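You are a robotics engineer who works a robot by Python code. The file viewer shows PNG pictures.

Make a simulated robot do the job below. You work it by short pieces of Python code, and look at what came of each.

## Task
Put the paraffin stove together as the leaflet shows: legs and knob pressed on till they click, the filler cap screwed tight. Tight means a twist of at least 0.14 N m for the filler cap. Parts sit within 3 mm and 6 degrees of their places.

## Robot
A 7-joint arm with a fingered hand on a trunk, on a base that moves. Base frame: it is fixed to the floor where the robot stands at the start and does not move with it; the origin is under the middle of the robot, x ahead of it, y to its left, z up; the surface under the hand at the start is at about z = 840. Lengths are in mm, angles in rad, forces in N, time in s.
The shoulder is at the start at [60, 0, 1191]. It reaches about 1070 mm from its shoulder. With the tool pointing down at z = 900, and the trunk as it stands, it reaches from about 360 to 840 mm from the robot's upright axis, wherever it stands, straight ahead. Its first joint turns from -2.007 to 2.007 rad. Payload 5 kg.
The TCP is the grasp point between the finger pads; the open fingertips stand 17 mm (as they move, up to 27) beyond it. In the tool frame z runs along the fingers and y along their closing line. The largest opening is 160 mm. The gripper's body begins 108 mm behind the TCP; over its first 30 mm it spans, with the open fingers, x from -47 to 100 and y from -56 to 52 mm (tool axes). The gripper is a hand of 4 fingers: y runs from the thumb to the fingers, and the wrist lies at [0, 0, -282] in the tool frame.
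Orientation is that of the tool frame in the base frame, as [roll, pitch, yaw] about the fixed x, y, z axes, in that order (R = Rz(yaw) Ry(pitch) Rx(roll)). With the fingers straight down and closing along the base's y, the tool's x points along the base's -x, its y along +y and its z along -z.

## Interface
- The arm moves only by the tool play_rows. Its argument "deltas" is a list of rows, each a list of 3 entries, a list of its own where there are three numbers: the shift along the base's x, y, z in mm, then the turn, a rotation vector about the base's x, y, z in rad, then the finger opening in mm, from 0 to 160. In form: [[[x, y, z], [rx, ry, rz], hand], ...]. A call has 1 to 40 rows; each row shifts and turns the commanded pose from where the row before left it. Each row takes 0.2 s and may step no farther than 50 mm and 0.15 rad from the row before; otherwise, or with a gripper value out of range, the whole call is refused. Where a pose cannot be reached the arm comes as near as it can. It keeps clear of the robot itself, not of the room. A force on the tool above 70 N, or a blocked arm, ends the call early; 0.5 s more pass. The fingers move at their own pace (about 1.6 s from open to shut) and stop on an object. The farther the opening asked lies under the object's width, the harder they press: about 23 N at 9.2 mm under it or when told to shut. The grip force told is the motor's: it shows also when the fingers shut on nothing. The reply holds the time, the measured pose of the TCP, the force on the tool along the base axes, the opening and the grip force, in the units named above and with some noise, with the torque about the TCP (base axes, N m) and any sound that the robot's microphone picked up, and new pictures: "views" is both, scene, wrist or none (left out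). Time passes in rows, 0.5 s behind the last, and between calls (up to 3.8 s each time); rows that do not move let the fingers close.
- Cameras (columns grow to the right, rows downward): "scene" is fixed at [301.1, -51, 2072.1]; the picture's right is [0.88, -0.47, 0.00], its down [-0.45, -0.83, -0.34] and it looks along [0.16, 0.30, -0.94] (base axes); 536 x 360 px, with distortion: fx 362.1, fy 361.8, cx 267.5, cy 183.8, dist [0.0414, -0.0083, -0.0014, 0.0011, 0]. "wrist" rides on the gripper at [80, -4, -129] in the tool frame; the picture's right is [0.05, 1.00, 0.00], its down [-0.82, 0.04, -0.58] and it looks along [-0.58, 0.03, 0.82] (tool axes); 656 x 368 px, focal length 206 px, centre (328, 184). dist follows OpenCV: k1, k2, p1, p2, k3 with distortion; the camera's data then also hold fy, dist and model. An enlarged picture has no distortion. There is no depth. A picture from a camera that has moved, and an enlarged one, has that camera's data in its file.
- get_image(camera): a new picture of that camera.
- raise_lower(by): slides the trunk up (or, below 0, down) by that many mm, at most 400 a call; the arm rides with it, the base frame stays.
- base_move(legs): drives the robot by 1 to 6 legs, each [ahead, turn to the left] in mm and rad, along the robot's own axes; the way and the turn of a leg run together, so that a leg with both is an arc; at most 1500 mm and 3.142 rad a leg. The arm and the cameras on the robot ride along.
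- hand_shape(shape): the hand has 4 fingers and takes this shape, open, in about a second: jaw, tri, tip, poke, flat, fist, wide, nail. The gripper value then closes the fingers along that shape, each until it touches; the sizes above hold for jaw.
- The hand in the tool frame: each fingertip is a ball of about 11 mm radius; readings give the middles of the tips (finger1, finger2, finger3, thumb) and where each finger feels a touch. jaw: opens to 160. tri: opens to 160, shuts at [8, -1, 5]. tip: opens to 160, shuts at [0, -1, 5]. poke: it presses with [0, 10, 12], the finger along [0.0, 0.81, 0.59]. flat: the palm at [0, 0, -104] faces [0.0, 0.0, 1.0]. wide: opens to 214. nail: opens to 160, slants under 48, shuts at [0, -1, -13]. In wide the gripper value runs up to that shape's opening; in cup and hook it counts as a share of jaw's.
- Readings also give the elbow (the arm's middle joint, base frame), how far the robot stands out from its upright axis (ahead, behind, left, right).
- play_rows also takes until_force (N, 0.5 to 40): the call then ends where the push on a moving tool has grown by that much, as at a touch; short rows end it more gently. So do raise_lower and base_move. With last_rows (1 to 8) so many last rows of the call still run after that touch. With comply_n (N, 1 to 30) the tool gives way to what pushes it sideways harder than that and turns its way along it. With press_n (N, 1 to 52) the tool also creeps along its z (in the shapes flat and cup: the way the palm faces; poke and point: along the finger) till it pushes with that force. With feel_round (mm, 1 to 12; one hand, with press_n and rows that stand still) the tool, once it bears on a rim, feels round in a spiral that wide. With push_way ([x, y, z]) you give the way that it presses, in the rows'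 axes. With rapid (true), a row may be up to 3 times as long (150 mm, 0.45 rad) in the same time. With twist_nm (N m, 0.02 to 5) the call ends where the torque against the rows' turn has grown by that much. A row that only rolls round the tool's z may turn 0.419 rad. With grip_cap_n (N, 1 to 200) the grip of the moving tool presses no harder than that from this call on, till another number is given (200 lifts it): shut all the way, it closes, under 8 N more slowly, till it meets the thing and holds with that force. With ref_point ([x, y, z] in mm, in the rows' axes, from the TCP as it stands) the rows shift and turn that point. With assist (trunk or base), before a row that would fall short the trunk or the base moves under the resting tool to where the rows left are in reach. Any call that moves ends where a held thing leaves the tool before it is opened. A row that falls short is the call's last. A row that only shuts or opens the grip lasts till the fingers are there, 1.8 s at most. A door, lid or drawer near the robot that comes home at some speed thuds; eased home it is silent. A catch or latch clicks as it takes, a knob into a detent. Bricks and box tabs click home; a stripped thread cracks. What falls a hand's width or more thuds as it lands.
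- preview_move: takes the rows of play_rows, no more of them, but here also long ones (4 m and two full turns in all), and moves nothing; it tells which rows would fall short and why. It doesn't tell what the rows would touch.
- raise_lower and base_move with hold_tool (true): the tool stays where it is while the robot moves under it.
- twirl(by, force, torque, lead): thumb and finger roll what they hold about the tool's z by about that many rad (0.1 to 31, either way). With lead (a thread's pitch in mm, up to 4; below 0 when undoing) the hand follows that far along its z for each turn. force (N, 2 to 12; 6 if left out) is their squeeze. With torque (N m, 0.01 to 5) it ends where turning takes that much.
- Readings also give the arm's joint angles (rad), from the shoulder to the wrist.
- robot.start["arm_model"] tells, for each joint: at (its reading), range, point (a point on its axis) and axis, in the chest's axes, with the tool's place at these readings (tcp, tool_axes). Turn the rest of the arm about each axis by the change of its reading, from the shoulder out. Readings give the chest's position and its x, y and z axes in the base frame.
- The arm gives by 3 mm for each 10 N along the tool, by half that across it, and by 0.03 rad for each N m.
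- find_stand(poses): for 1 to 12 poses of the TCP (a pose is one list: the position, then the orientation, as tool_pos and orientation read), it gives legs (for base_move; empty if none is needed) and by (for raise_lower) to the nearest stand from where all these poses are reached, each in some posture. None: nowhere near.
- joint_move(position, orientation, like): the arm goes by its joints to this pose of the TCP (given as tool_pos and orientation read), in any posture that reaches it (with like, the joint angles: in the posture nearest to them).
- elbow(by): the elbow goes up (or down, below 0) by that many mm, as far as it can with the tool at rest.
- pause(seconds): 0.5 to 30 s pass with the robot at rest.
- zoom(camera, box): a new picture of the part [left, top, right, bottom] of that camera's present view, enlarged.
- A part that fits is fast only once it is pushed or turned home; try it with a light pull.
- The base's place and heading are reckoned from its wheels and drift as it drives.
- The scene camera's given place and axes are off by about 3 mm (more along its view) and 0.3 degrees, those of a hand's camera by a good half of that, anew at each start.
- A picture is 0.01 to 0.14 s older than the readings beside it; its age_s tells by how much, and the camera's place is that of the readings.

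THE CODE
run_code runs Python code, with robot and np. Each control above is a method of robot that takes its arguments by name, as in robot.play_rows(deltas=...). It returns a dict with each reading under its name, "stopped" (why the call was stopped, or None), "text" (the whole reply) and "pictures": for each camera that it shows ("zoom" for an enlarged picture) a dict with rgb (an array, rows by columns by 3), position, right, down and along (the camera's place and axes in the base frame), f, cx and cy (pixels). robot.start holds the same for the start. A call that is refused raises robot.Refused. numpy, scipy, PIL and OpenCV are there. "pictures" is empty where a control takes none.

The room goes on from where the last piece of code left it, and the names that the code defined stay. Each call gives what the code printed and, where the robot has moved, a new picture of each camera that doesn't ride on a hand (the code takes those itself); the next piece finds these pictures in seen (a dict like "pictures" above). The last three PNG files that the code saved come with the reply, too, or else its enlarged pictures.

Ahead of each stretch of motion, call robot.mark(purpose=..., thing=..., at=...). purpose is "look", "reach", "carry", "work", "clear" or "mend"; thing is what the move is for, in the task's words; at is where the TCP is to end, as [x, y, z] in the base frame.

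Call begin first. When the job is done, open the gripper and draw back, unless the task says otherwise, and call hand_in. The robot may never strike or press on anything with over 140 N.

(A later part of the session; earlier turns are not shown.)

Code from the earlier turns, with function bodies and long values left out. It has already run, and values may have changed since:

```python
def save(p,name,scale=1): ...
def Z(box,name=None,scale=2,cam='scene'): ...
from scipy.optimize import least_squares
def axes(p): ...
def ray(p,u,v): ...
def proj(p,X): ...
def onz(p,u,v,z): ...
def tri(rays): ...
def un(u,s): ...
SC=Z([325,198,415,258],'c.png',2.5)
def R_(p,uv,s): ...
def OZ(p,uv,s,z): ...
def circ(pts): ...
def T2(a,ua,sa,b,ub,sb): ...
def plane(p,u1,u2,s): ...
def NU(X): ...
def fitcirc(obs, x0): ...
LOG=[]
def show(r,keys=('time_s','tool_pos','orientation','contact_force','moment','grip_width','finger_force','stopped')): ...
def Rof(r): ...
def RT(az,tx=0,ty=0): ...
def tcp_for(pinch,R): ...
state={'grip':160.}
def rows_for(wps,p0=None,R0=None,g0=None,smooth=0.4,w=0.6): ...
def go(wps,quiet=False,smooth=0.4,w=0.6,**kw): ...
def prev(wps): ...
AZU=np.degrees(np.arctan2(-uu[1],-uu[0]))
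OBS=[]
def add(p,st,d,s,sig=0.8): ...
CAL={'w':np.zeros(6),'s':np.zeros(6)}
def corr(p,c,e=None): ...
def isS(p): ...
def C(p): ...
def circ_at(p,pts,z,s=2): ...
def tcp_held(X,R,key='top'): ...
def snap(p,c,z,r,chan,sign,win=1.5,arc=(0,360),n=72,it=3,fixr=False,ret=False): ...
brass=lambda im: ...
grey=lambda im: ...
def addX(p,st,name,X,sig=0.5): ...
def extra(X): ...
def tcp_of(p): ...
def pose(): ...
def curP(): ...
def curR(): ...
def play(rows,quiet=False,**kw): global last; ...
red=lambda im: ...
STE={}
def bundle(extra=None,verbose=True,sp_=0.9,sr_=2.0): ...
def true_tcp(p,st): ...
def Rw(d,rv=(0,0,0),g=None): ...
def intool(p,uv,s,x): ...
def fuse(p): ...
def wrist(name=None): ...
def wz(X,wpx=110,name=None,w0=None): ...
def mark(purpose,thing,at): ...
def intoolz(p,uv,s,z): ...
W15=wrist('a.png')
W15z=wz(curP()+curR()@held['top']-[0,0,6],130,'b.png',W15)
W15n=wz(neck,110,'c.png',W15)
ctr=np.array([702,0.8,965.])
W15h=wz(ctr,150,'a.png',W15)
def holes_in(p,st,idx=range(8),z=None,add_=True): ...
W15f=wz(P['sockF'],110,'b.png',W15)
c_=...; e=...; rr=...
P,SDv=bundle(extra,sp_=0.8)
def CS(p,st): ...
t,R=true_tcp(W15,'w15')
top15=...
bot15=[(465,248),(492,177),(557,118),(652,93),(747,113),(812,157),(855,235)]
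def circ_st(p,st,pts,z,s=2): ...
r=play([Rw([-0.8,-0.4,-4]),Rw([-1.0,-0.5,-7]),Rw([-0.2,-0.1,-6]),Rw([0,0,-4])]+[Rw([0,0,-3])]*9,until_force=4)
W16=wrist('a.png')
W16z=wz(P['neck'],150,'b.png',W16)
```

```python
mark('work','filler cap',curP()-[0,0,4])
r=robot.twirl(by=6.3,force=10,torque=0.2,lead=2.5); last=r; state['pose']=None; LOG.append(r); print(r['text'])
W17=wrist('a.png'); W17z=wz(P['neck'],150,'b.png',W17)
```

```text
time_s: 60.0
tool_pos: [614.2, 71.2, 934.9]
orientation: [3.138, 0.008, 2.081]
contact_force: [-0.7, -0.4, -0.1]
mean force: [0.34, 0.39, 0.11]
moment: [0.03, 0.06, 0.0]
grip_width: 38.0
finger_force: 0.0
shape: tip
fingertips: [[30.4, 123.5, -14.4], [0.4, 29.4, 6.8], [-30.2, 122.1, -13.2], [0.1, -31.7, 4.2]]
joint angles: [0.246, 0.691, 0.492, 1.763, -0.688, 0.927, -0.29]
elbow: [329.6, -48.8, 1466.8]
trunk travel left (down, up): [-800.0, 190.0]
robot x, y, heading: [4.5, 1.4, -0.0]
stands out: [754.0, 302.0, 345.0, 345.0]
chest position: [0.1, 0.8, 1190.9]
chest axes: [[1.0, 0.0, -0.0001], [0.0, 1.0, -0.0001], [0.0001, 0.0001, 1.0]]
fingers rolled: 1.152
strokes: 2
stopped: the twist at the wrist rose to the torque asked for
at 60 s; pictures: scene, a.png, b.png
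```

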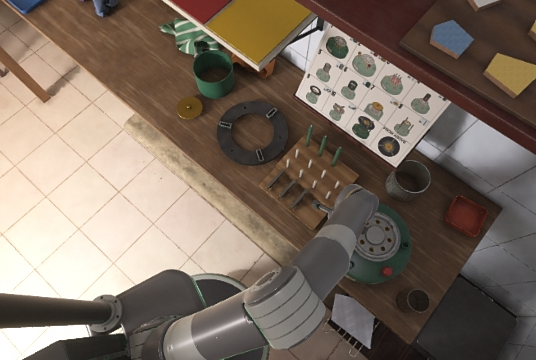

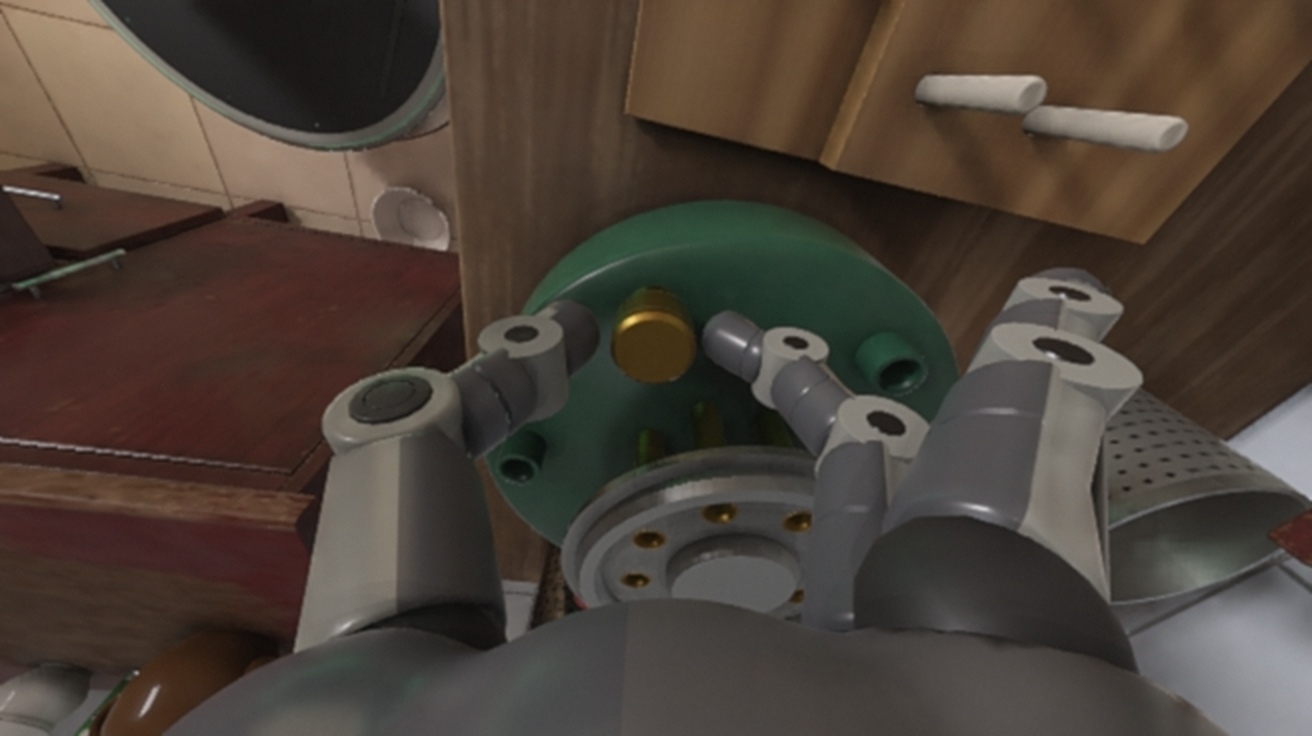

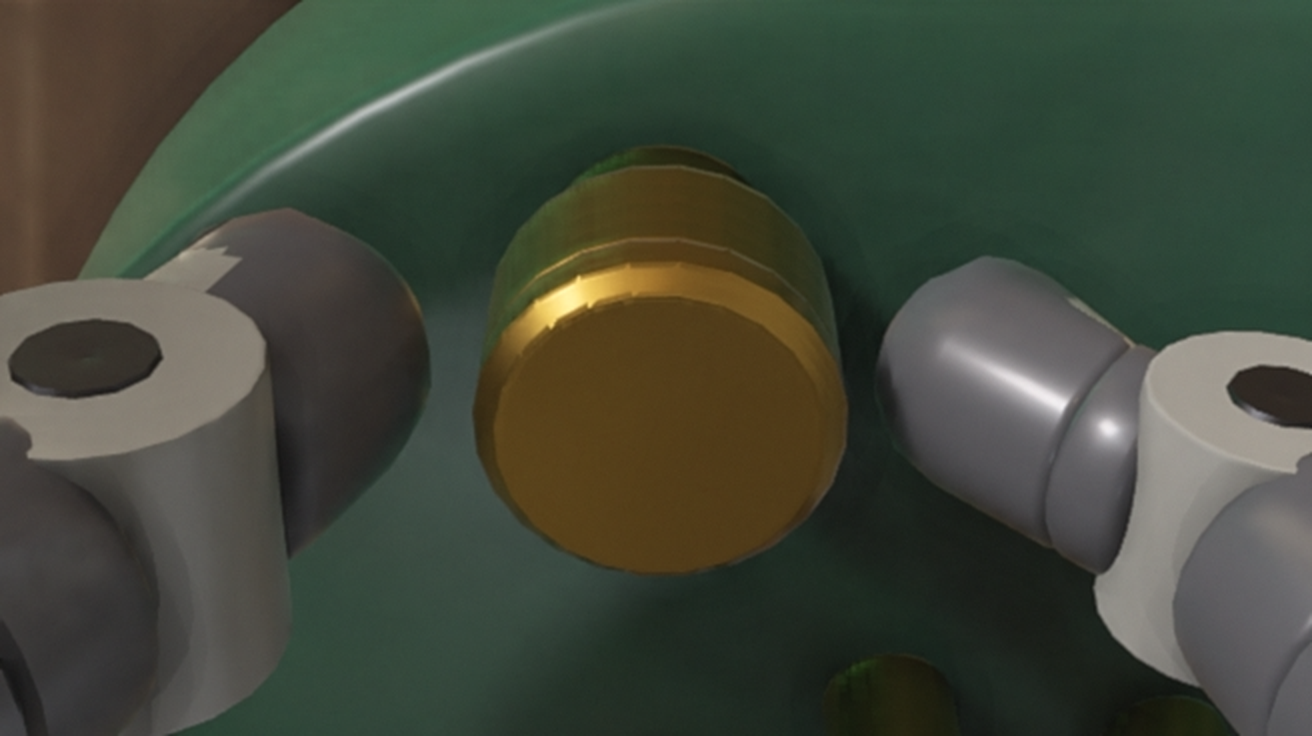

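```python
ctr=np.r_[np.mean([P['h%d'%i][:2] for i in range(8)],0),np.mean([P['h%d'%i][2] for i in range(8)])]; print(ctr)
W17h=wz(ctr+[-20,20,0],170,'a.png',W17); holes_in(W17h,'w17',[5,6,7,0,1])
c_,rr,e,n=snap(SC,ctr,964,78.5,lambda im:im[...,0]-im[...,1]*0.5,-1,win=4); print('plate',c_,rr,e,n)
def hand_pts(w,closed):
    h=w/2; caps=[]
    th=[(0,-(h+11),3.5),(0,-(h+22),-19),(0,-62,-56),(0,-42,-105)]; fi=[(0,h+9,6),(0,h+25,-16),(0,57,-55),(0,38,-105)]
    sp=[(96,4),(85,-25),(68,-63),(38,-105)] if closed else [(123,-13),(98,-34),(70,-65),(38,-105)]
    for ch,rs in ((th,(14,15,17,17)),(fi,(12,13,14,14)),([(30,)+s for s in sp],(12.5,13,14,14)),([(-30,)+s for s in sp],(12.5,13,14,14))):
        for i in range(3):
            for s in np.linspace(0,1,6): caps.append(list(np.array(ch[i])*(1-s)+np.array(ch[i+1])*s)+[rs[i]*(1-s)+rs[i+1]*s])
    for x in (-38,0,40,88):
        for y in (-45,0,42):
            for z in (-118,-150): caps.append([x,y if x<50 else y*0.4,z,12])
    return np.array(caps)
def cyl_d(X,c,r,z0,z1):
    dr=np.hypot(X[:,0]-c[0],X[:,1]-c[1])-r; dz=np.maximum(z0-X[:,2],X[:,2]-z1)
    return np.where((dr>0)|(dz>0),np.hypot(np.maximum(dr,0),np.maximum(dz,0)),np.maximum(dr,dz))
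sockR=np.array([2*ctr[0]+ctr[0]-P['sockL'][0]-P['sockF'][0],3*ctr[1]-P['sockL'][1]-P['sockF'][1],923.4]); print(sockR)
OBST={'plate':(ctr,79,957,966),'rim':(ctr,71,957,975),'tubes':(ctr,53,900,960),'tank':(ctr,136,840,902),'sL':(P['sockL'],11.6,900,924),'sF':(P['sockF'],11.6,900,924),'sR':(sockR,11.6,900,924),'knob':(P['spin'],14.5,915,941)}
for k in ['F1','F2','F3','F4','B1','B2','B3','B4']: OBST[k]=(P[k],4.8,860,922)
for k in ['L1','L2','L3']: OBST[k]=(P[k],7.2,860,1014)
def clear(t,R,w,closed,skip=(),obst=None):
    Hh=hand_pts(w,closed); X=t+Hh[:,:3]@R.T; best=(1e9,None)
    for k,(c,r,z0,z1) in (obst or OBST).items():
        if k in skip: continue
        d=(cyl_d(X,c,r,z0,z1)-Hh[:,3]).min()
        if d<best[0]: best=(round(float(d),1),k)
    return best
pn=np.r_[P['neck'][:2],928.]
for tx in (0,10,20,30,40):
  for ty in (0,-6):
    ok=[az for az in range(10,140,2) if min(clear(tcp_for(pn,RT(az,tx,ty)),RT(az,tx,ty),30,True)[0],clear(tcp_for(pn,RT(az,tx,ty)),RT(az,tx,ty),41,False)[0],clear(tcp_for(pn,RT(az,tx,ty)),RT(az,tx,ty),41,True)[0])>1.5]
    print(tx,ty,ok[:1],ok[-1:],len(ok))
```

```text
[701.19   0.73 964.74]
5 [-0.55  1.05] 7.54 0.06 72 True
6 [-0.44  0.84] 7.59 0.06 72 True
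7 [-0.4   0.56] 7.61 0.06 60 True
0 [-0.72  0.6 ] 7.56 0.07 55 True
1 [ 1.54 -0.37] 8.15 0.26 56 False
plate [701.21   0.75] 78.04626728205467 0.06507573452365278 60
[786.95 -67.12 923.4 ]
0 0 [52] [80] 15
0 -6 [38] [80] 22
10 0 [50] [86] 19
10 -6 [32] [86] 28
20 0 [30] [94] 30
20 -6 [28] [90] 32
30 0 [32] [98] 28
30 -6 [26] [96] 36
40 0 [38] [104] 26
40 -6 [24] [102] 35
at 60 s; pictures: a.png
```

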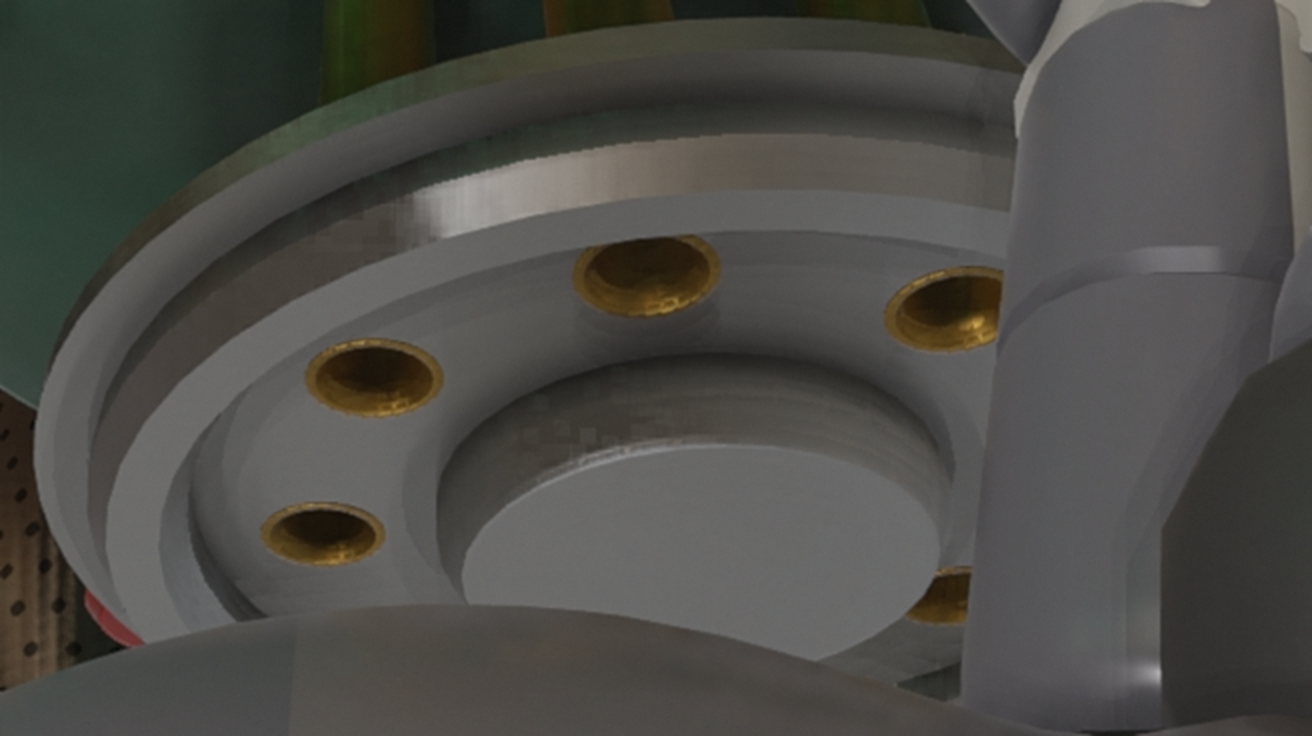

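```python
def locate(pairs,sp_=0.8,sr_=2.0):
    """pairs: (pic, X known, uv seen); returns station error"""
    def res(e):
        return np.r_[np.concatenate([(proj(corr(p,CAL['w'],e),X)[0]-uv)/sg for p,X,uv,sg in pairs]),e/([sp_]*3+[sr_]*3)]
    s=least_squares(res,np.zeros(6),loss='soft_l1',f_scale=2); return s.x,np.sqrt(np.diag(np.linalg.inv(s.jac.T@s.jac)))
def loc_st(st):
    pr=[(o[0],P[o[2]],np.array([o[3],o[4]]),o[5]) for o in OBS if o[1]==st and o[2] in P]
    e,sd=locate(pr); STE[st]=e; print(st,len(pr),e,sd); return e
loc_st('w17')
top17=[(494,425),(520,352),(580,310),(655,297),(730,310),(792,352),(828,430),(805,502),(745,553),(662,572),(580,552),(520,503)]
for z in (936,937,938,939,940): print(z,circ_st(W17z,'w17',top17,z))
top16=[(490,430),(515,355),(578,305),(650,291),(725,305),(790,355),(822,430),(798,505),(738,555),(655,574),(575,553),(515,503)]
for z in (938,939,940): print(z,circ_at(W16z,top16,z))
print('neck',P['neck'])
for tx,ty in ((15,-7),(20,-7),(25,-7),(25,-9)):
    print(tx,ty,[(az,)+min(clear(tcp_for(pn,RT(az,tx,ty)),RT(az,tx,ty),30,True),clear(tcp_for(pn,RT(az,tx,ty)),RT(az,tx,ty),41,False),clear(tcp_for(pn,RT(az,tx,ty)),RT(az,tx,ty),41,True)) for az in range(26,100,6)])
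```

```text
w17 4 [-0.11 -0.01  0.42 -0.59 -0.51  0.15] [0.35 0.29 0.35 1.47 1.71 1.51]
936 (array([616.68,  68.25]), np.float64(14.271005355740217), np.float64(0.18196707895921993))
937 (array([616.33,  68.82]), np.float64(14.160731693442816), np.float64(0.18056099888901805))
938 (array([615.98,  69.38]), np.float64(14.050458031168663), np.float64(0.17915491881885343))
939 (array([615.63,  69.95]), np.float64(13.940184368855679), np.float64(0.17774883874859534))
940 (array([615.28,  70.51]), np.float64(13.829910706587107), np.float64(0.1763427586784257))
938 (array([615.86,  69.73]), np.float64(14.08835862118597), np.float64(0.1310579319890772))
939 (array([615.29,  70.02]), np.float64(13.979316405552053), np.float64(0.1300435592246931))
940 (array([614.73,  70.31]), np.float64(13.870274189922883), np.float64(0.1290291864603119))
neck [615.27  70.   927.22]
15 -7 [(26, -3.9, 'plate'), (32, 5.1, 'plate'), (38, 9.7, 'tank'), (44, 9.7, 'tank'), (50, 9.7, 'tank'), (56, 9.7, 'tank'), (62, 9.7, 'tank'), (68, 9.7, 'tank'), (74, 9.7, 'tank'), (80, 9.3, 'plate'), (86, 4.1, 'plate'), (92, -1.3, 'plate'), (98, -7.1, 'plate')]
20 -7 [(26, -1.3, 'plate'), (32, 7.9, 'plate'), (38, 9.8, 'tank'), (44, 9.8, 'tank'), (50, 9.8, 'tank'), (56, 9.8, 'tank'), (62, 9.8, 'tank'), (68, 9.8, 'tank'), (74, 9.8, 'tank'), (80, 9.8, 'tank'), (86, 6.3, 'plate'), (92, 1.2, 'plate'), (98, -4.5, 'plate')]
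25 -7 [(26, 0.8, 'plate'), (32, 9.9, 'tank'), (38, 9.9, 'tank'), (44, 9.9, 'tank'), (50, 9.9, 'tank'), (56, 9.9, 'tank'), (62, 9.9, 'tank'), (68, 9.9, 'tank'), (74, 9.9, 'tank'), (80, 9.9, 'tank'), (86, 8.5, 'plate'), (92, 3.4, 'plate'), (98, -2.0, 'plate')]
25 -9 [(26, 1.4, 'plate'), (32, 8.9, 'tank'), (38, 8.9, 'tank'), (44, 8.9, 'tank'), (50, 8.9, 'tank'), (56, 8.9, 'tank'), (62, 8.9, 'tank'), (68, 8.9, 'tank'), (74, 8.9, 'tank'), (80, 8.9, 'tank'), (86, 8.2, 'plate'), (92, 3.0, 'plate'), (98, -3.0, 'plate')]
at 60 s; pictures: none, as the robot has not moved
```

```python
TX,TY=22,-6
pn=np.r_[P['neck'][:2],931.]
def capR(az): return RT(az,TX,TY)
def arc_rows(a0,a1,n,dz,g):
    rows=[]; s=np.linspace(0,1,n+1); 
    for i in range(n):
        A,B=capR(a0+(a1-a0)*s[i]),capR(a0+(a1-a0)*s[i+1])
        rows.append(Rw(tcp_for(pn,B)-tcp_for(pn,A)+[0,0,dz/n],[0,0,np.radians((a1-a0)/n)],g))
    return rows
mark('work','filler cap',tcp_for(pn,capR(32)))
state['pose']=true_tcp(W17,'w17'); state['grip']=38.
r=go([(tcp_for(pn,RT(55,12,-3)),RT(55,12,-3),42,60),(tcp_for(pn,capR(88)),capR(88),42,60)],w=0.7)
W18=wrist('a.png'); W18z=wz(np.r_[pn[:2],933],150,'b.png',W18); print(curP(),tcp_for(pn,capR(88)))
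```

```text
{'time_s': 62.6, 'tool_pos': [612.6, 68.5, 936.3], 'orientation': [3.037, 0.385, 3.107], 'contact_force': [-0.4, 0.0, 0.1], 'moment': [0.02, 0.0, 0.0], 'grip_width': 40.9, 'finger_force': 0.1, 'stopped': None}
[612.82  68.19 936.48] [613.39  69.54 935.61]
at 63 s; pictures: scene, a.png, b.png
```

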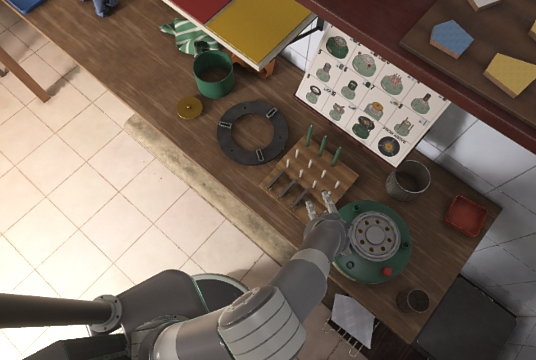

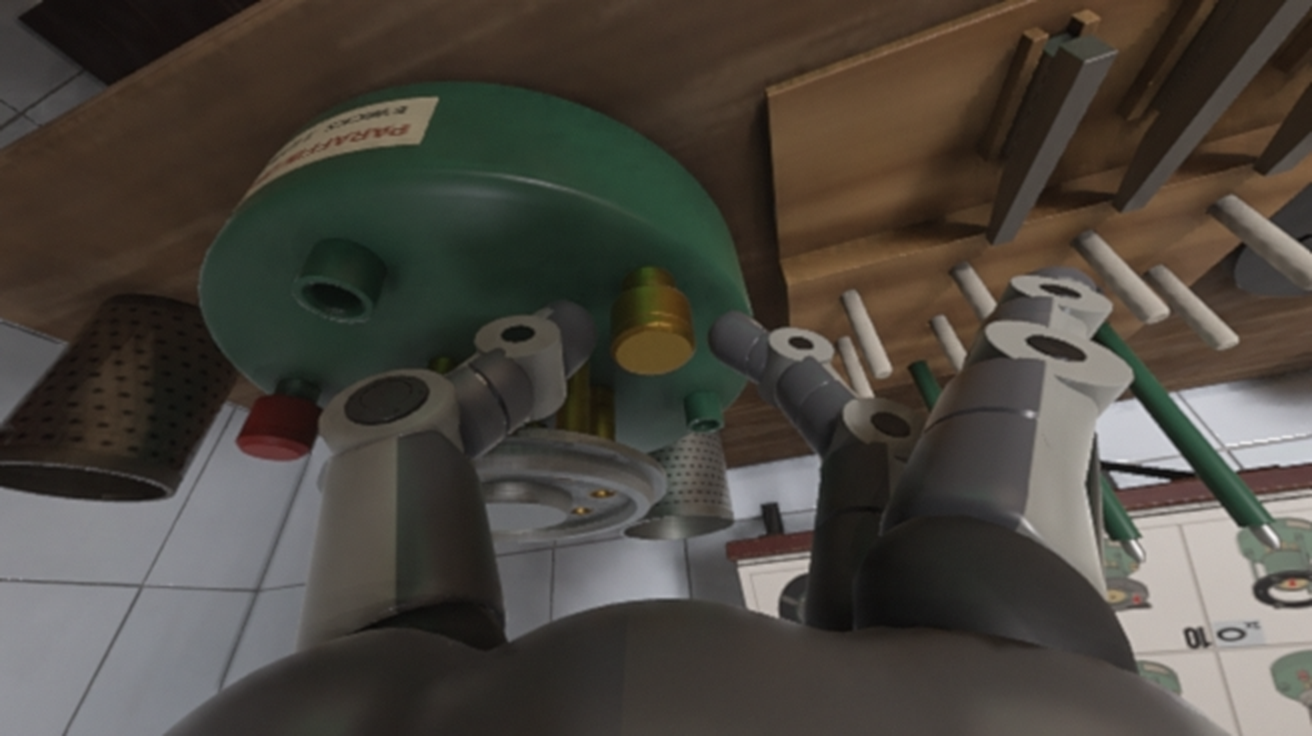

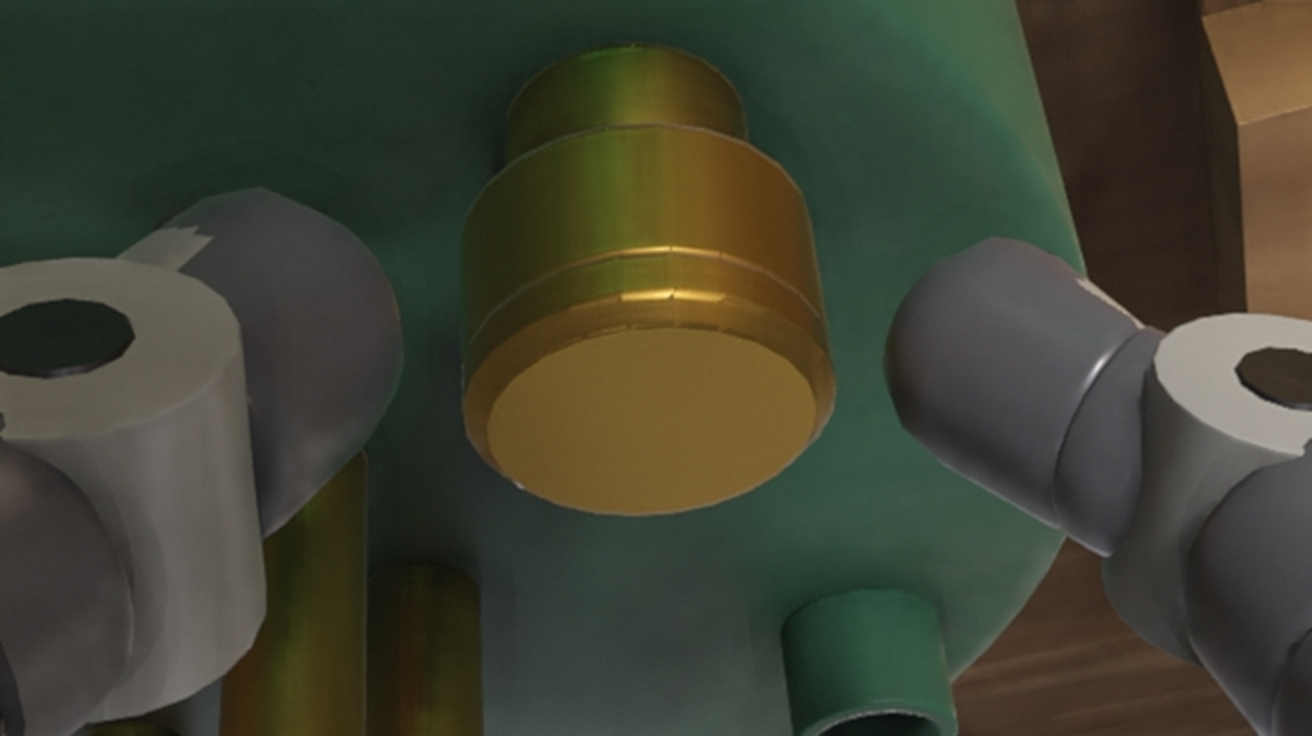

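```python
def stroke_turn(tw=0.2,dz=-1.2,n=8,a1=32,extra=[0,0,0]):
    return play([Rw(extra,g=20),Rw([0,0,0],g=20)]+arc_rows(88,a1,n,dz,20)+[Rw([0,0,0],g=20)]*2,twist_nm=tw,grip_cap_n=15)
r=stroke_turn(extra=[0.4,0.6,-0.3]); print(r['fingertips'])
W19z=wz(np.r_[pn[:2],933],150,'b.png')
```

```text
{'time_s': 65.7, 'tool_pos': [613.3, 70.7, 933.6], 'orientation': [3.039, 0.379, 2.124], 'contact_force': [1.4, -1.2, 0.5], 'moment': [-0.03, 0.02, 0.02], 'grip_width': 27.2, 'finger_force': 14.8, 'stopped': None}
   mean force: [2.52, -1.78, 0.51] | touch: [-, [0.3, 14.9, 3.8], -, [-0.4, -15.9, 4.3]]
[[30.6, 94.9, 4.5], [0.6, 23.1, 5.2], [-30.2, 95.0, 5.5], [-0.2, -26.7, 3.9]]
at 66 s; pictures: scene, b.png
```

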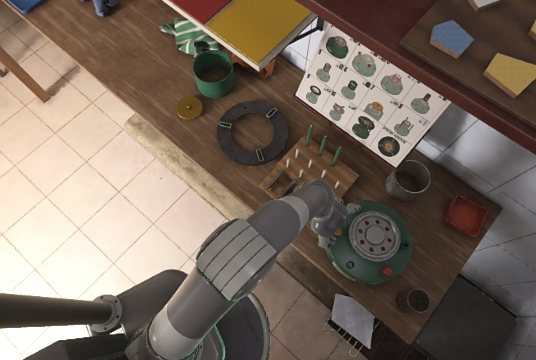

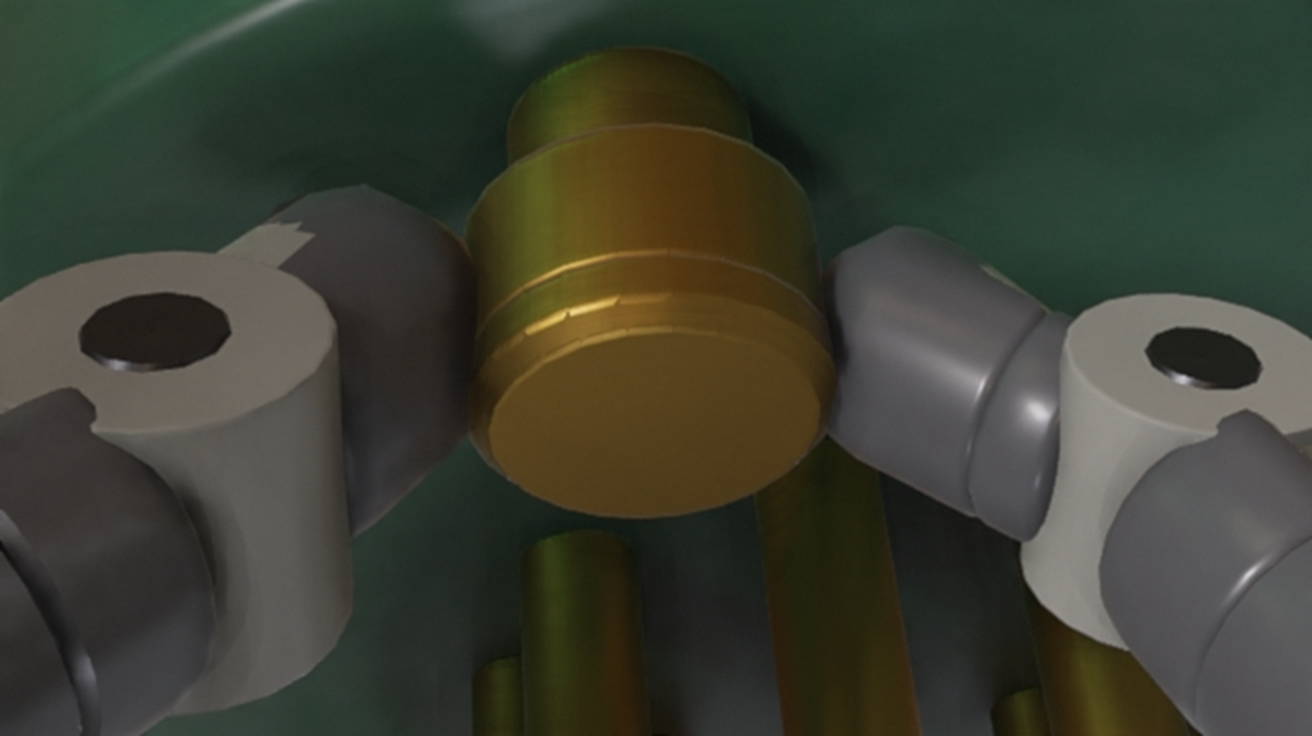

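```python
def stroke_back(a0=32,dz=0.8,extra=[0,0,0]):
    n=int(np.ceil(np.radians(88-a0)/0.145))
    return play([Rw(extra,g=41)]+arc_rows(a0,88,n,dz,41),quiet=True)
def stroke_turn(tw=0.2,dz=-1.2,n=8,a1=32):
    return play([Rw([0,0,0],g=20)]+arc_rows(88,a1,n,dz,20),twist_nm=tw,quiet=True)
ims=[]
for i in range(4):
    stroke_back(extra=[0.4,-0.3,0] if i==0 else [0,0,0]); r=stroke_turn()
    print(i,r['tool_pos'],r['orientation'],r['contact_force'],r['moment'],r['grip_width'],r['finger_force'],r['stopped'],r.get('heard'))
    if r['stopped'] or abs(r['moment'][2])>0.1: break
W19z=wz(np.r_[pn[:2],933],150,'b.png')
```

```text
0 [614.4, 69.9, 933.3] [3.036, 0.378, 2.127] [1.5, -3.1, -0.4] [-0.06, 0.08, 0.0] 26.6 15.0 None None
1 [612.8, 69.7, 934.1] [3.042, 0.384, 2.13] [-0.8, -1.9, 1.7] [-0.01, 0.05, 0.03] 25.8 14.7 None None
2 [615.0, 71.1, 934.0] [3.036, 0.377, 2.133] [2.1, -1.1, 0.4] [0.0, 0.02, 0.01] 26.4 14.9 None None
3 [613.2, 70.9, 933.3] [3.038, 0.381, 2.125] [-2.8, 0.3, -0.2] [-0.04, 0.07, -0.02] 27.1 15.0 None None
at 89 s; pictures: scene, b.png
```

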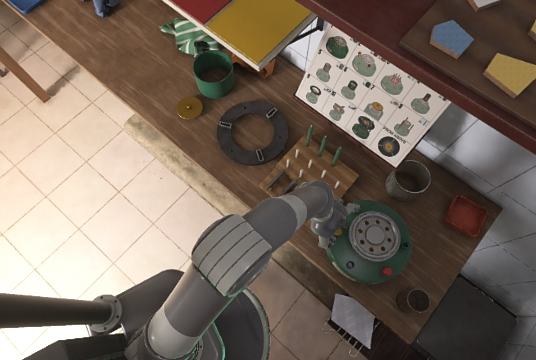

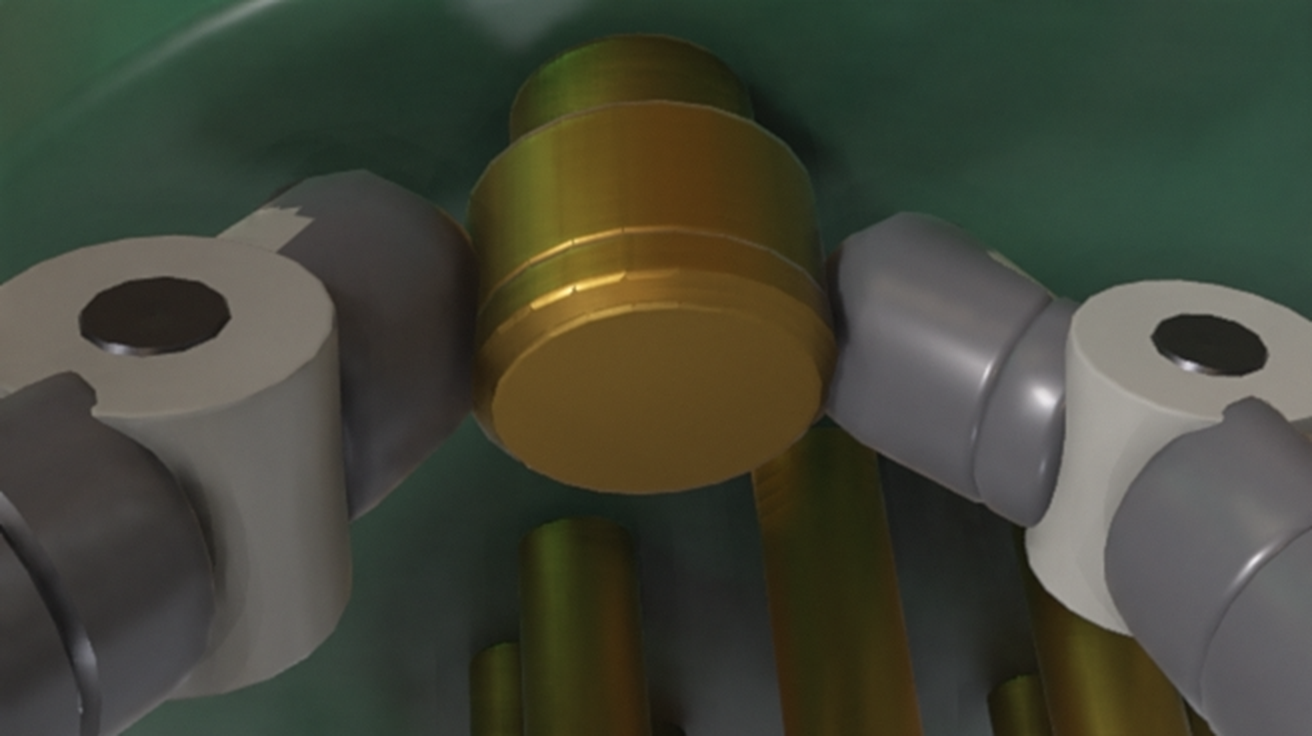

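```python
for i in range(6):
    stroke_back(); r=stroke_turn()
    print(i,r['tool_pos'],r['orientation'],r['contact_force'],r['moment'],r['grip_width'],r['finger_force'],r['stopped'],r.get('heard'))
    if r['stopped'] or abs(r['moment'][2])>0.08: break
W19z=wz(np.r_[pn[:2],931],150,'b.png')
```

```text
0 [614.0, 70.4, 934.3] [3.034, 0.384, 2.127] [3.8, 0.4, -0.3] [-0.02, 0.0, 0.01] 28.1 15.2 None None
1 [612.2, 68.2, 932.1] [3.034, 0.382, 2.128] [0.8, 1.3, 0.3] [-0.04, 0.02, 0.03] 27.2 15.2 None None
2 [613.6, 70.7, 932.2] [3.037, 0.383, 2.13] [0.9, 2.1, 0.7] [0.04, -0.05, 0.01] 29.1 14.9 None None
3 [613.3, 71.0, 933.8] [3.04, 0.382, 2.13] [0.3, 3.4, 0.7] [0.03, 0.02, 0.04] 27.9 14.7 None None
4 [612.5, 70.4, 933.7] [3.041, 0.383, 2.127] [-1.7, 0.3, 0.2] [-0.03, -0.03, 0.0] 27.5 15.3 None None
5 [611.7, 69.7, 933.2] [3.037, 0.381, 2.128] [0.4, 2.6, 0.6] [-0.03, 0.02, 0.02] 30.4 14.5 None None
at 124 s; pictures: scene, b.png
```

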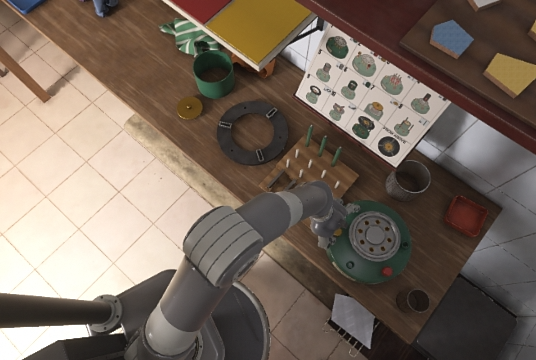

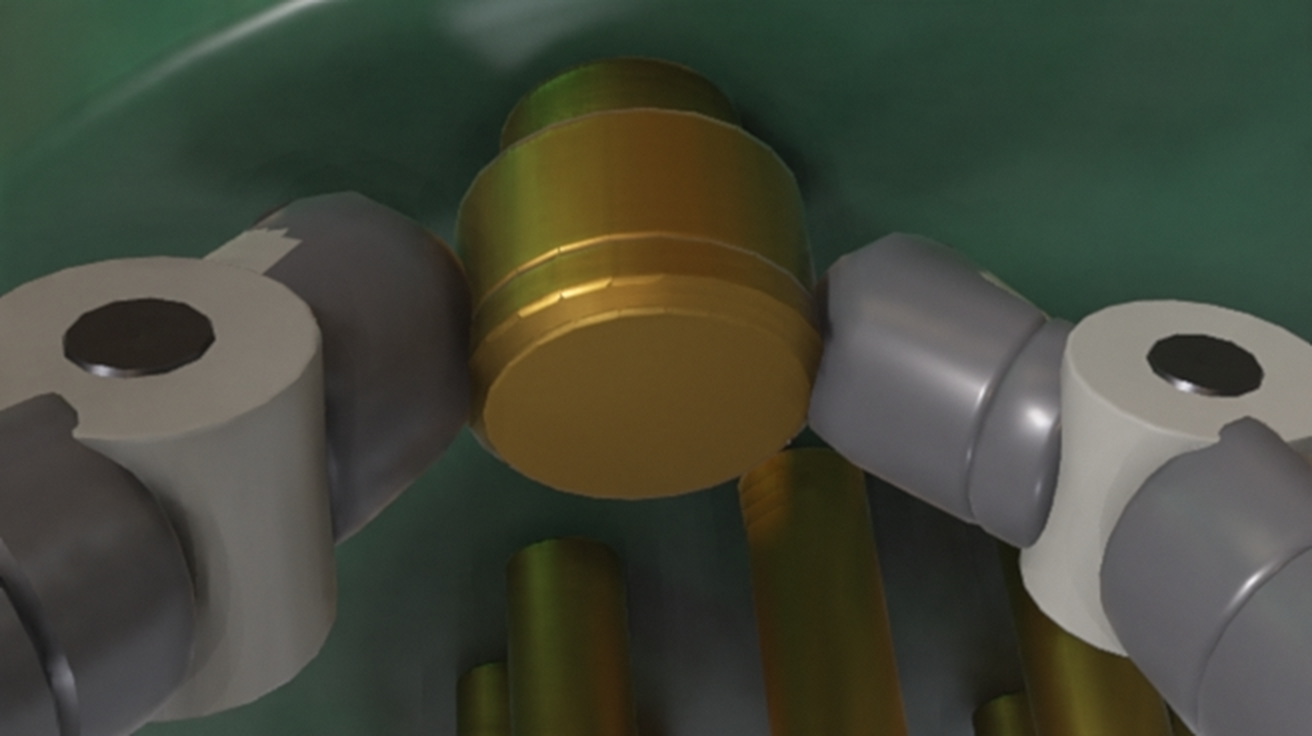

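```python
for i in range(5):
    stroke_back(dz=-2.5 if i==0 else 0.4); r=stroke_turn()
    print(i,r['tool_pos'],r['orientation'],r['contact_force'],r['moment'],r['grip_width'],r['finger_force'],r['stopped'],r.get('heard'))
    if r['stopped'] or abs(r['moment'][2])>0.08: break
W19z=wz(np.r_[pn[:2],931],150,'b.png')
```

```text
0 [613.3, 70.2, 929.8] [3.036, 0.376, 2.13] [-1.4, 2.4, -0.6] [-0.03, 0.07, 0.05] 29.1 14.6 None None
1 [612.0, 70.4, 929.9] [3.038, 0.38, 2.128] [-3.1, 2.9, 0.4] [-0.03, 0.1, 0.06] 28.7 14.8 None None
2 [611.6, 68.9, 929.9] [3.038, 0.379, 2.125] [-2.6, 3.8, -0.2] [0.02, 0.02, 0.02] 28.2 15.1 None None
3 [611.7, 70.3, 929.9] [3.036, 0.381, 2.129] [-1.9, 4.7, -0.1] [0.01, 0.04, 0.05] 26.4 14.8 None None
4 [612.2, 70.1, 928.9] [3.035, 0.383, 2.127] [-2.1, 5.0, 1.0] [-0.02, 0.11, 0.05] 29.9 15.2 None None
at 154 s; pictures: scene, b.png
```

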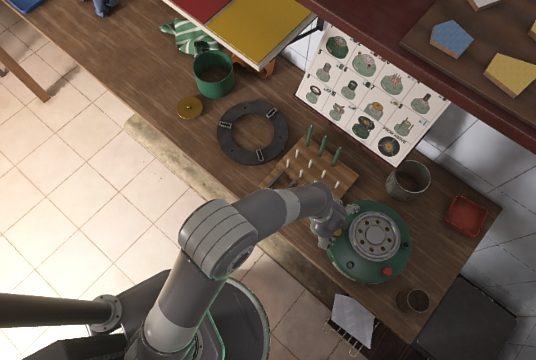

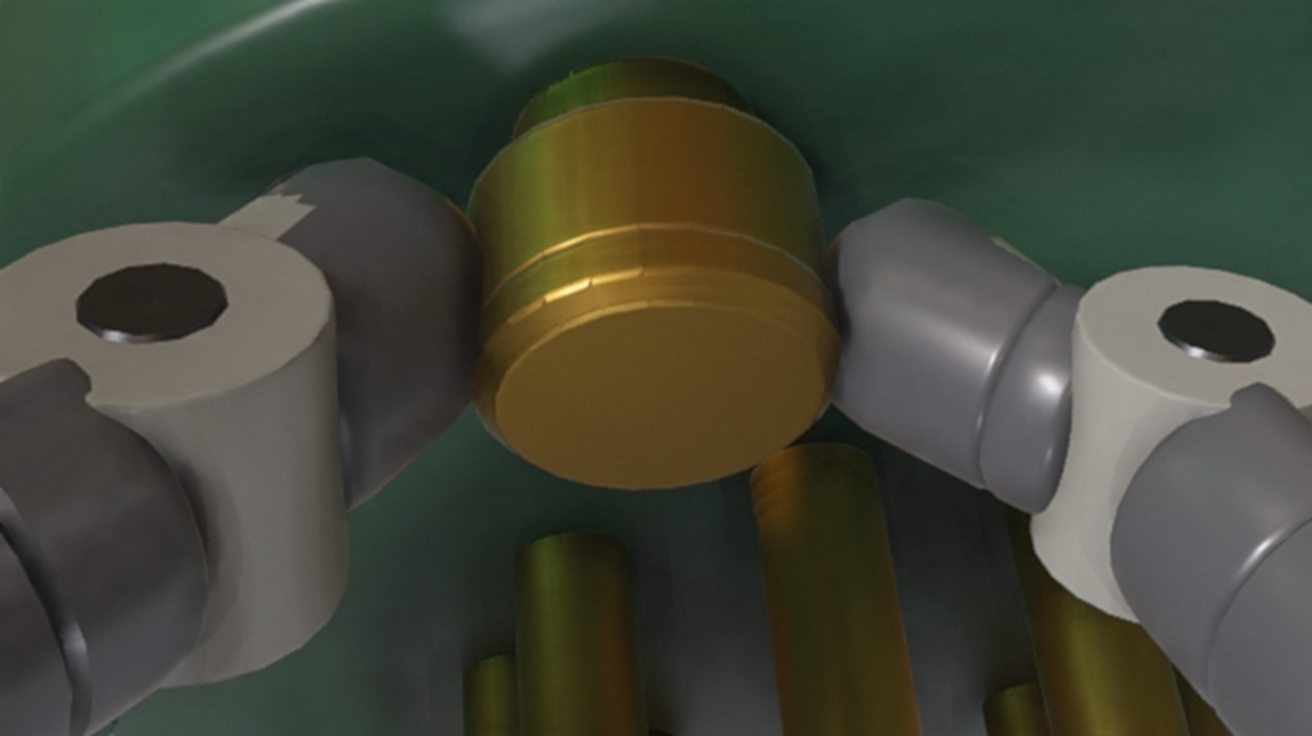

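```python
for i in range(3):
    stroke_back(dz=0.4,extra=[-0.5,1.5,0] if i==0 else [0,0,0]); r=stroke_turn(n=10)
    print(i,r['tool_pos'],r['orientation'],r['contact_force'],r['moment'],r['grip_width'],r['finger_force'],r['stopped'],r.get('heard'))
    if r['stopped'] or abs(r['moment'][2])>0.08: break
W19z=wz(np.r_[pn[:2],931],150,'b.png')
```

```text
0 [611.3, 71.0, 928.6] [3.035, 0.38, 2.133] [-4.1, 2.9, 1.2] [-0.01, 0.08, 0.03] 28.0 15.1 None None
1 [612.3, 69.3, 929.0] [3.034, 0.38, 2.134] [0.3, 1.0, 1.8] [-0.07, 0.07, 0.02] 27.0 14.6 None None
{'time_s': 171.5, 'tool_pos': [611.7, 69.6, 928.1], 'orientation': [3.04, 0.377, 2.779], 'contact_force': [-0.9, 0.8, -0.5], 'moment': [-0.09, 0.02, 0.1], 'grip_width': 26.3, 'finger_force': 14.7, 'stopped': 'stopped in row 5: the torque grew by the amount asked; the commanded pose is now the measured one'}
   touch: [-, [-1.4, 15.7, 4.6], -, [0.0, -15.9, 5.7]] | stopped in row 5: the torque grew by the amount asked; the commanded pose is now the measured one
2 [611.7, 69.6, 928.1] [3.04, 0.377, 2.779] [-0.9, 0.8, -0.5] [-0.09, 0.02, 0.1] 26.3 14.7 stopped in row 5: the torque grew by the amount asked; the commanded pose is now the measured one None
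at 172 s; pictures: scene, b.png
```

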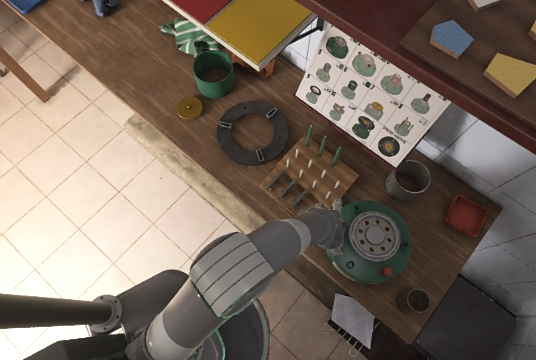

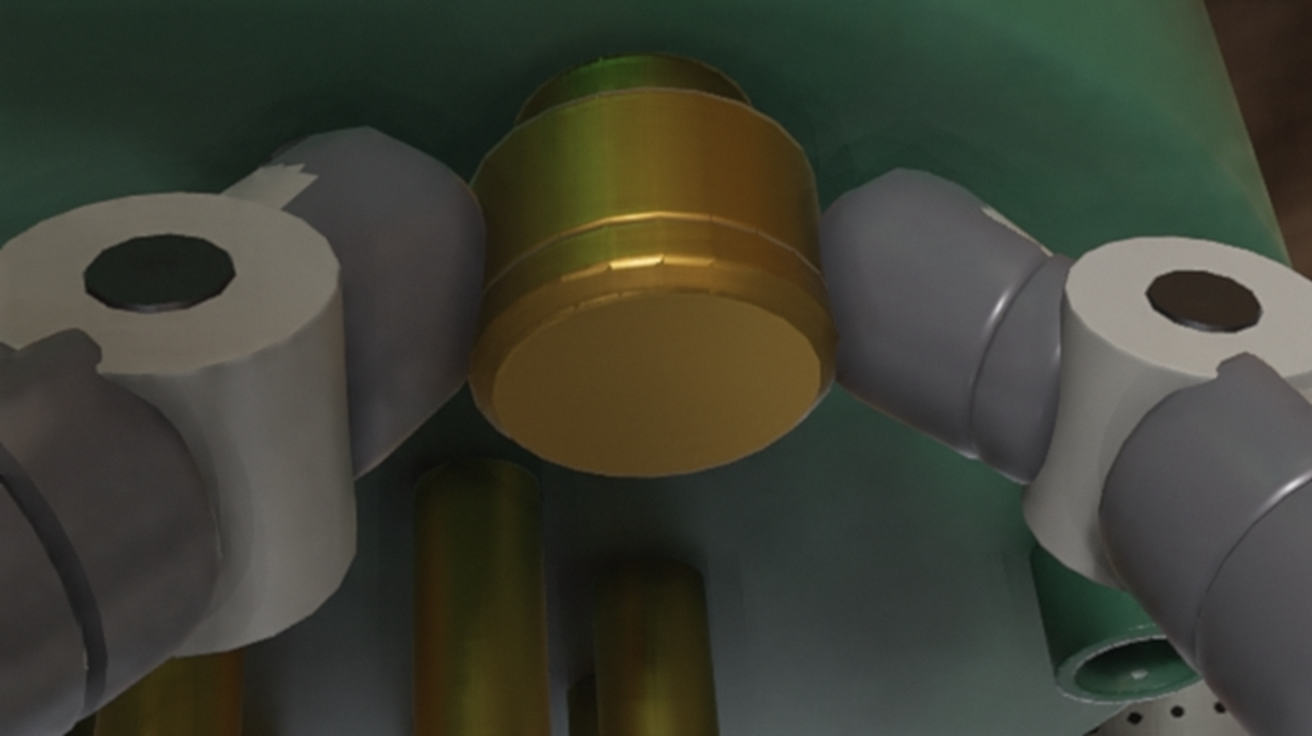

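```python
az0=np.degrees(np.arctan2(curR()[1,1],curR()[0,1])); print(az0)
azs=np.degrees(2.779)-90
r=play(arc_rows(azs,azs-5,3,0,20)+[Rw([0,0,0])]*2,twist_nm=0.16)
```

```text
71.35633146893088
{'time_s': 173.4, 'tool_pos': [611.6, 70.0, 928.0], 'orientation': [3.04, 0.38, 2.697], 'contact_force': [0.1, 0.9, -0.5], 'moment': [-0.08, 0.03, 0.22], 'grip_width': 25.9, 'finger_force': 14.7, 'stopped': None}
   mean force: [-0.04, 0.75, 0.41] | touch: [-, [-0.2, 15.9, 4.0], -, [1.4, -16.3, 5.0]]
at 173 s; pictures: scene
```

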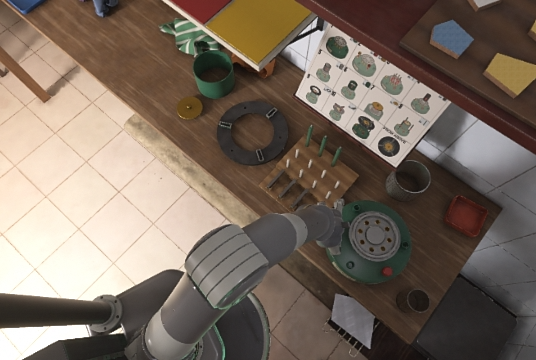

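```python
p0=curP(); R0=curR()
mark('clear','filler cap',p0-R0[:,2]*60)
play([Rw([0,0,0],g=42)],quiet=True)
Rw0=RT(AZU); WZ=911.
def wick_pinch(k): return np.r_[P[k][:2],WZ]
mark('reach','wick',tcp_for(wick_pinch('F1'),Rw0))
r=go([(p0-R0[:,2]*25+[0,0,15],None,42,90),(p0+[-35,50,85],RT(80,14,-3),42,170),(tcp_for(wick_pinch('F1')+[0,-25,85],Rw0),Rw0,24,220),(tcp_for(wick_pinch('F1')+[0,0,34],Rw0),Rw0,24,110)],grip_cap_n=10)
Wa=wrist('a.png'); Waz=wz(P['F1']-[0,0,15],130,'b.png',Wa)
# boss and rim, from station 15
def ring_st(p,st,pts,r0=None):
    q=CS(p,st)
    def res(x): return [np.hypot(*(OZ(q,u,2,x[0])[:2]-ctr[:2]))-x[1] for u in pts]
    s=least_squares(res,[972,30]); return s.x,np.std(s.fun)
print('boss top',ring_st(W15h,'w15',[(404,410),(440,330),(530,287),(620,279),(720,295),(810,345),(870,430),(835,500),(750,545),(660,556),(540,535),(440,475)]))
print('boss base',ring_st(W15h,'w15',[(392,340),(440,260),(530,210),(620,196),(720,210),(810,255),(880,330)]))
print('rim top in',ring_st(W15h,'w15',[(1168,400),(1140,290),(1040,165),(900,90),(610,38),(400,68),(1100,560),(900,665),(680,688),(400,625)]))
print('rim top out',ring_st(W15h,'w15',[(1219,390),(1190,265),(1060,120),(1150,565),(950,675),(690,711),(400,665)]))
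```

```text
{'time_s': 178.3, 'tool_pos': [605.6, 364.1, 948.1], 'orientation': [-3.137, -0.001, -2.786], 'contact_force': [0.7, -0.5, -0.7], 'moment': [0.01, -0.01, 0.03], 'grip_width': 23.2, 'finger_force': 0.1, 'stopped': None}
boss top (array([974.16,  27.12]), np.float64(0.5365382467493824))
boss base (array([965.41,  29.93]), np.float64(0.5516834068013969))
rim top in (array([972.71,  62.47]), np.float64(1.7224191781866098))
rim top out (array([972.87,  69.08]), np.float64(1.1074386211474678))
at 178 s; pictures: scene, a.png, b.png
```

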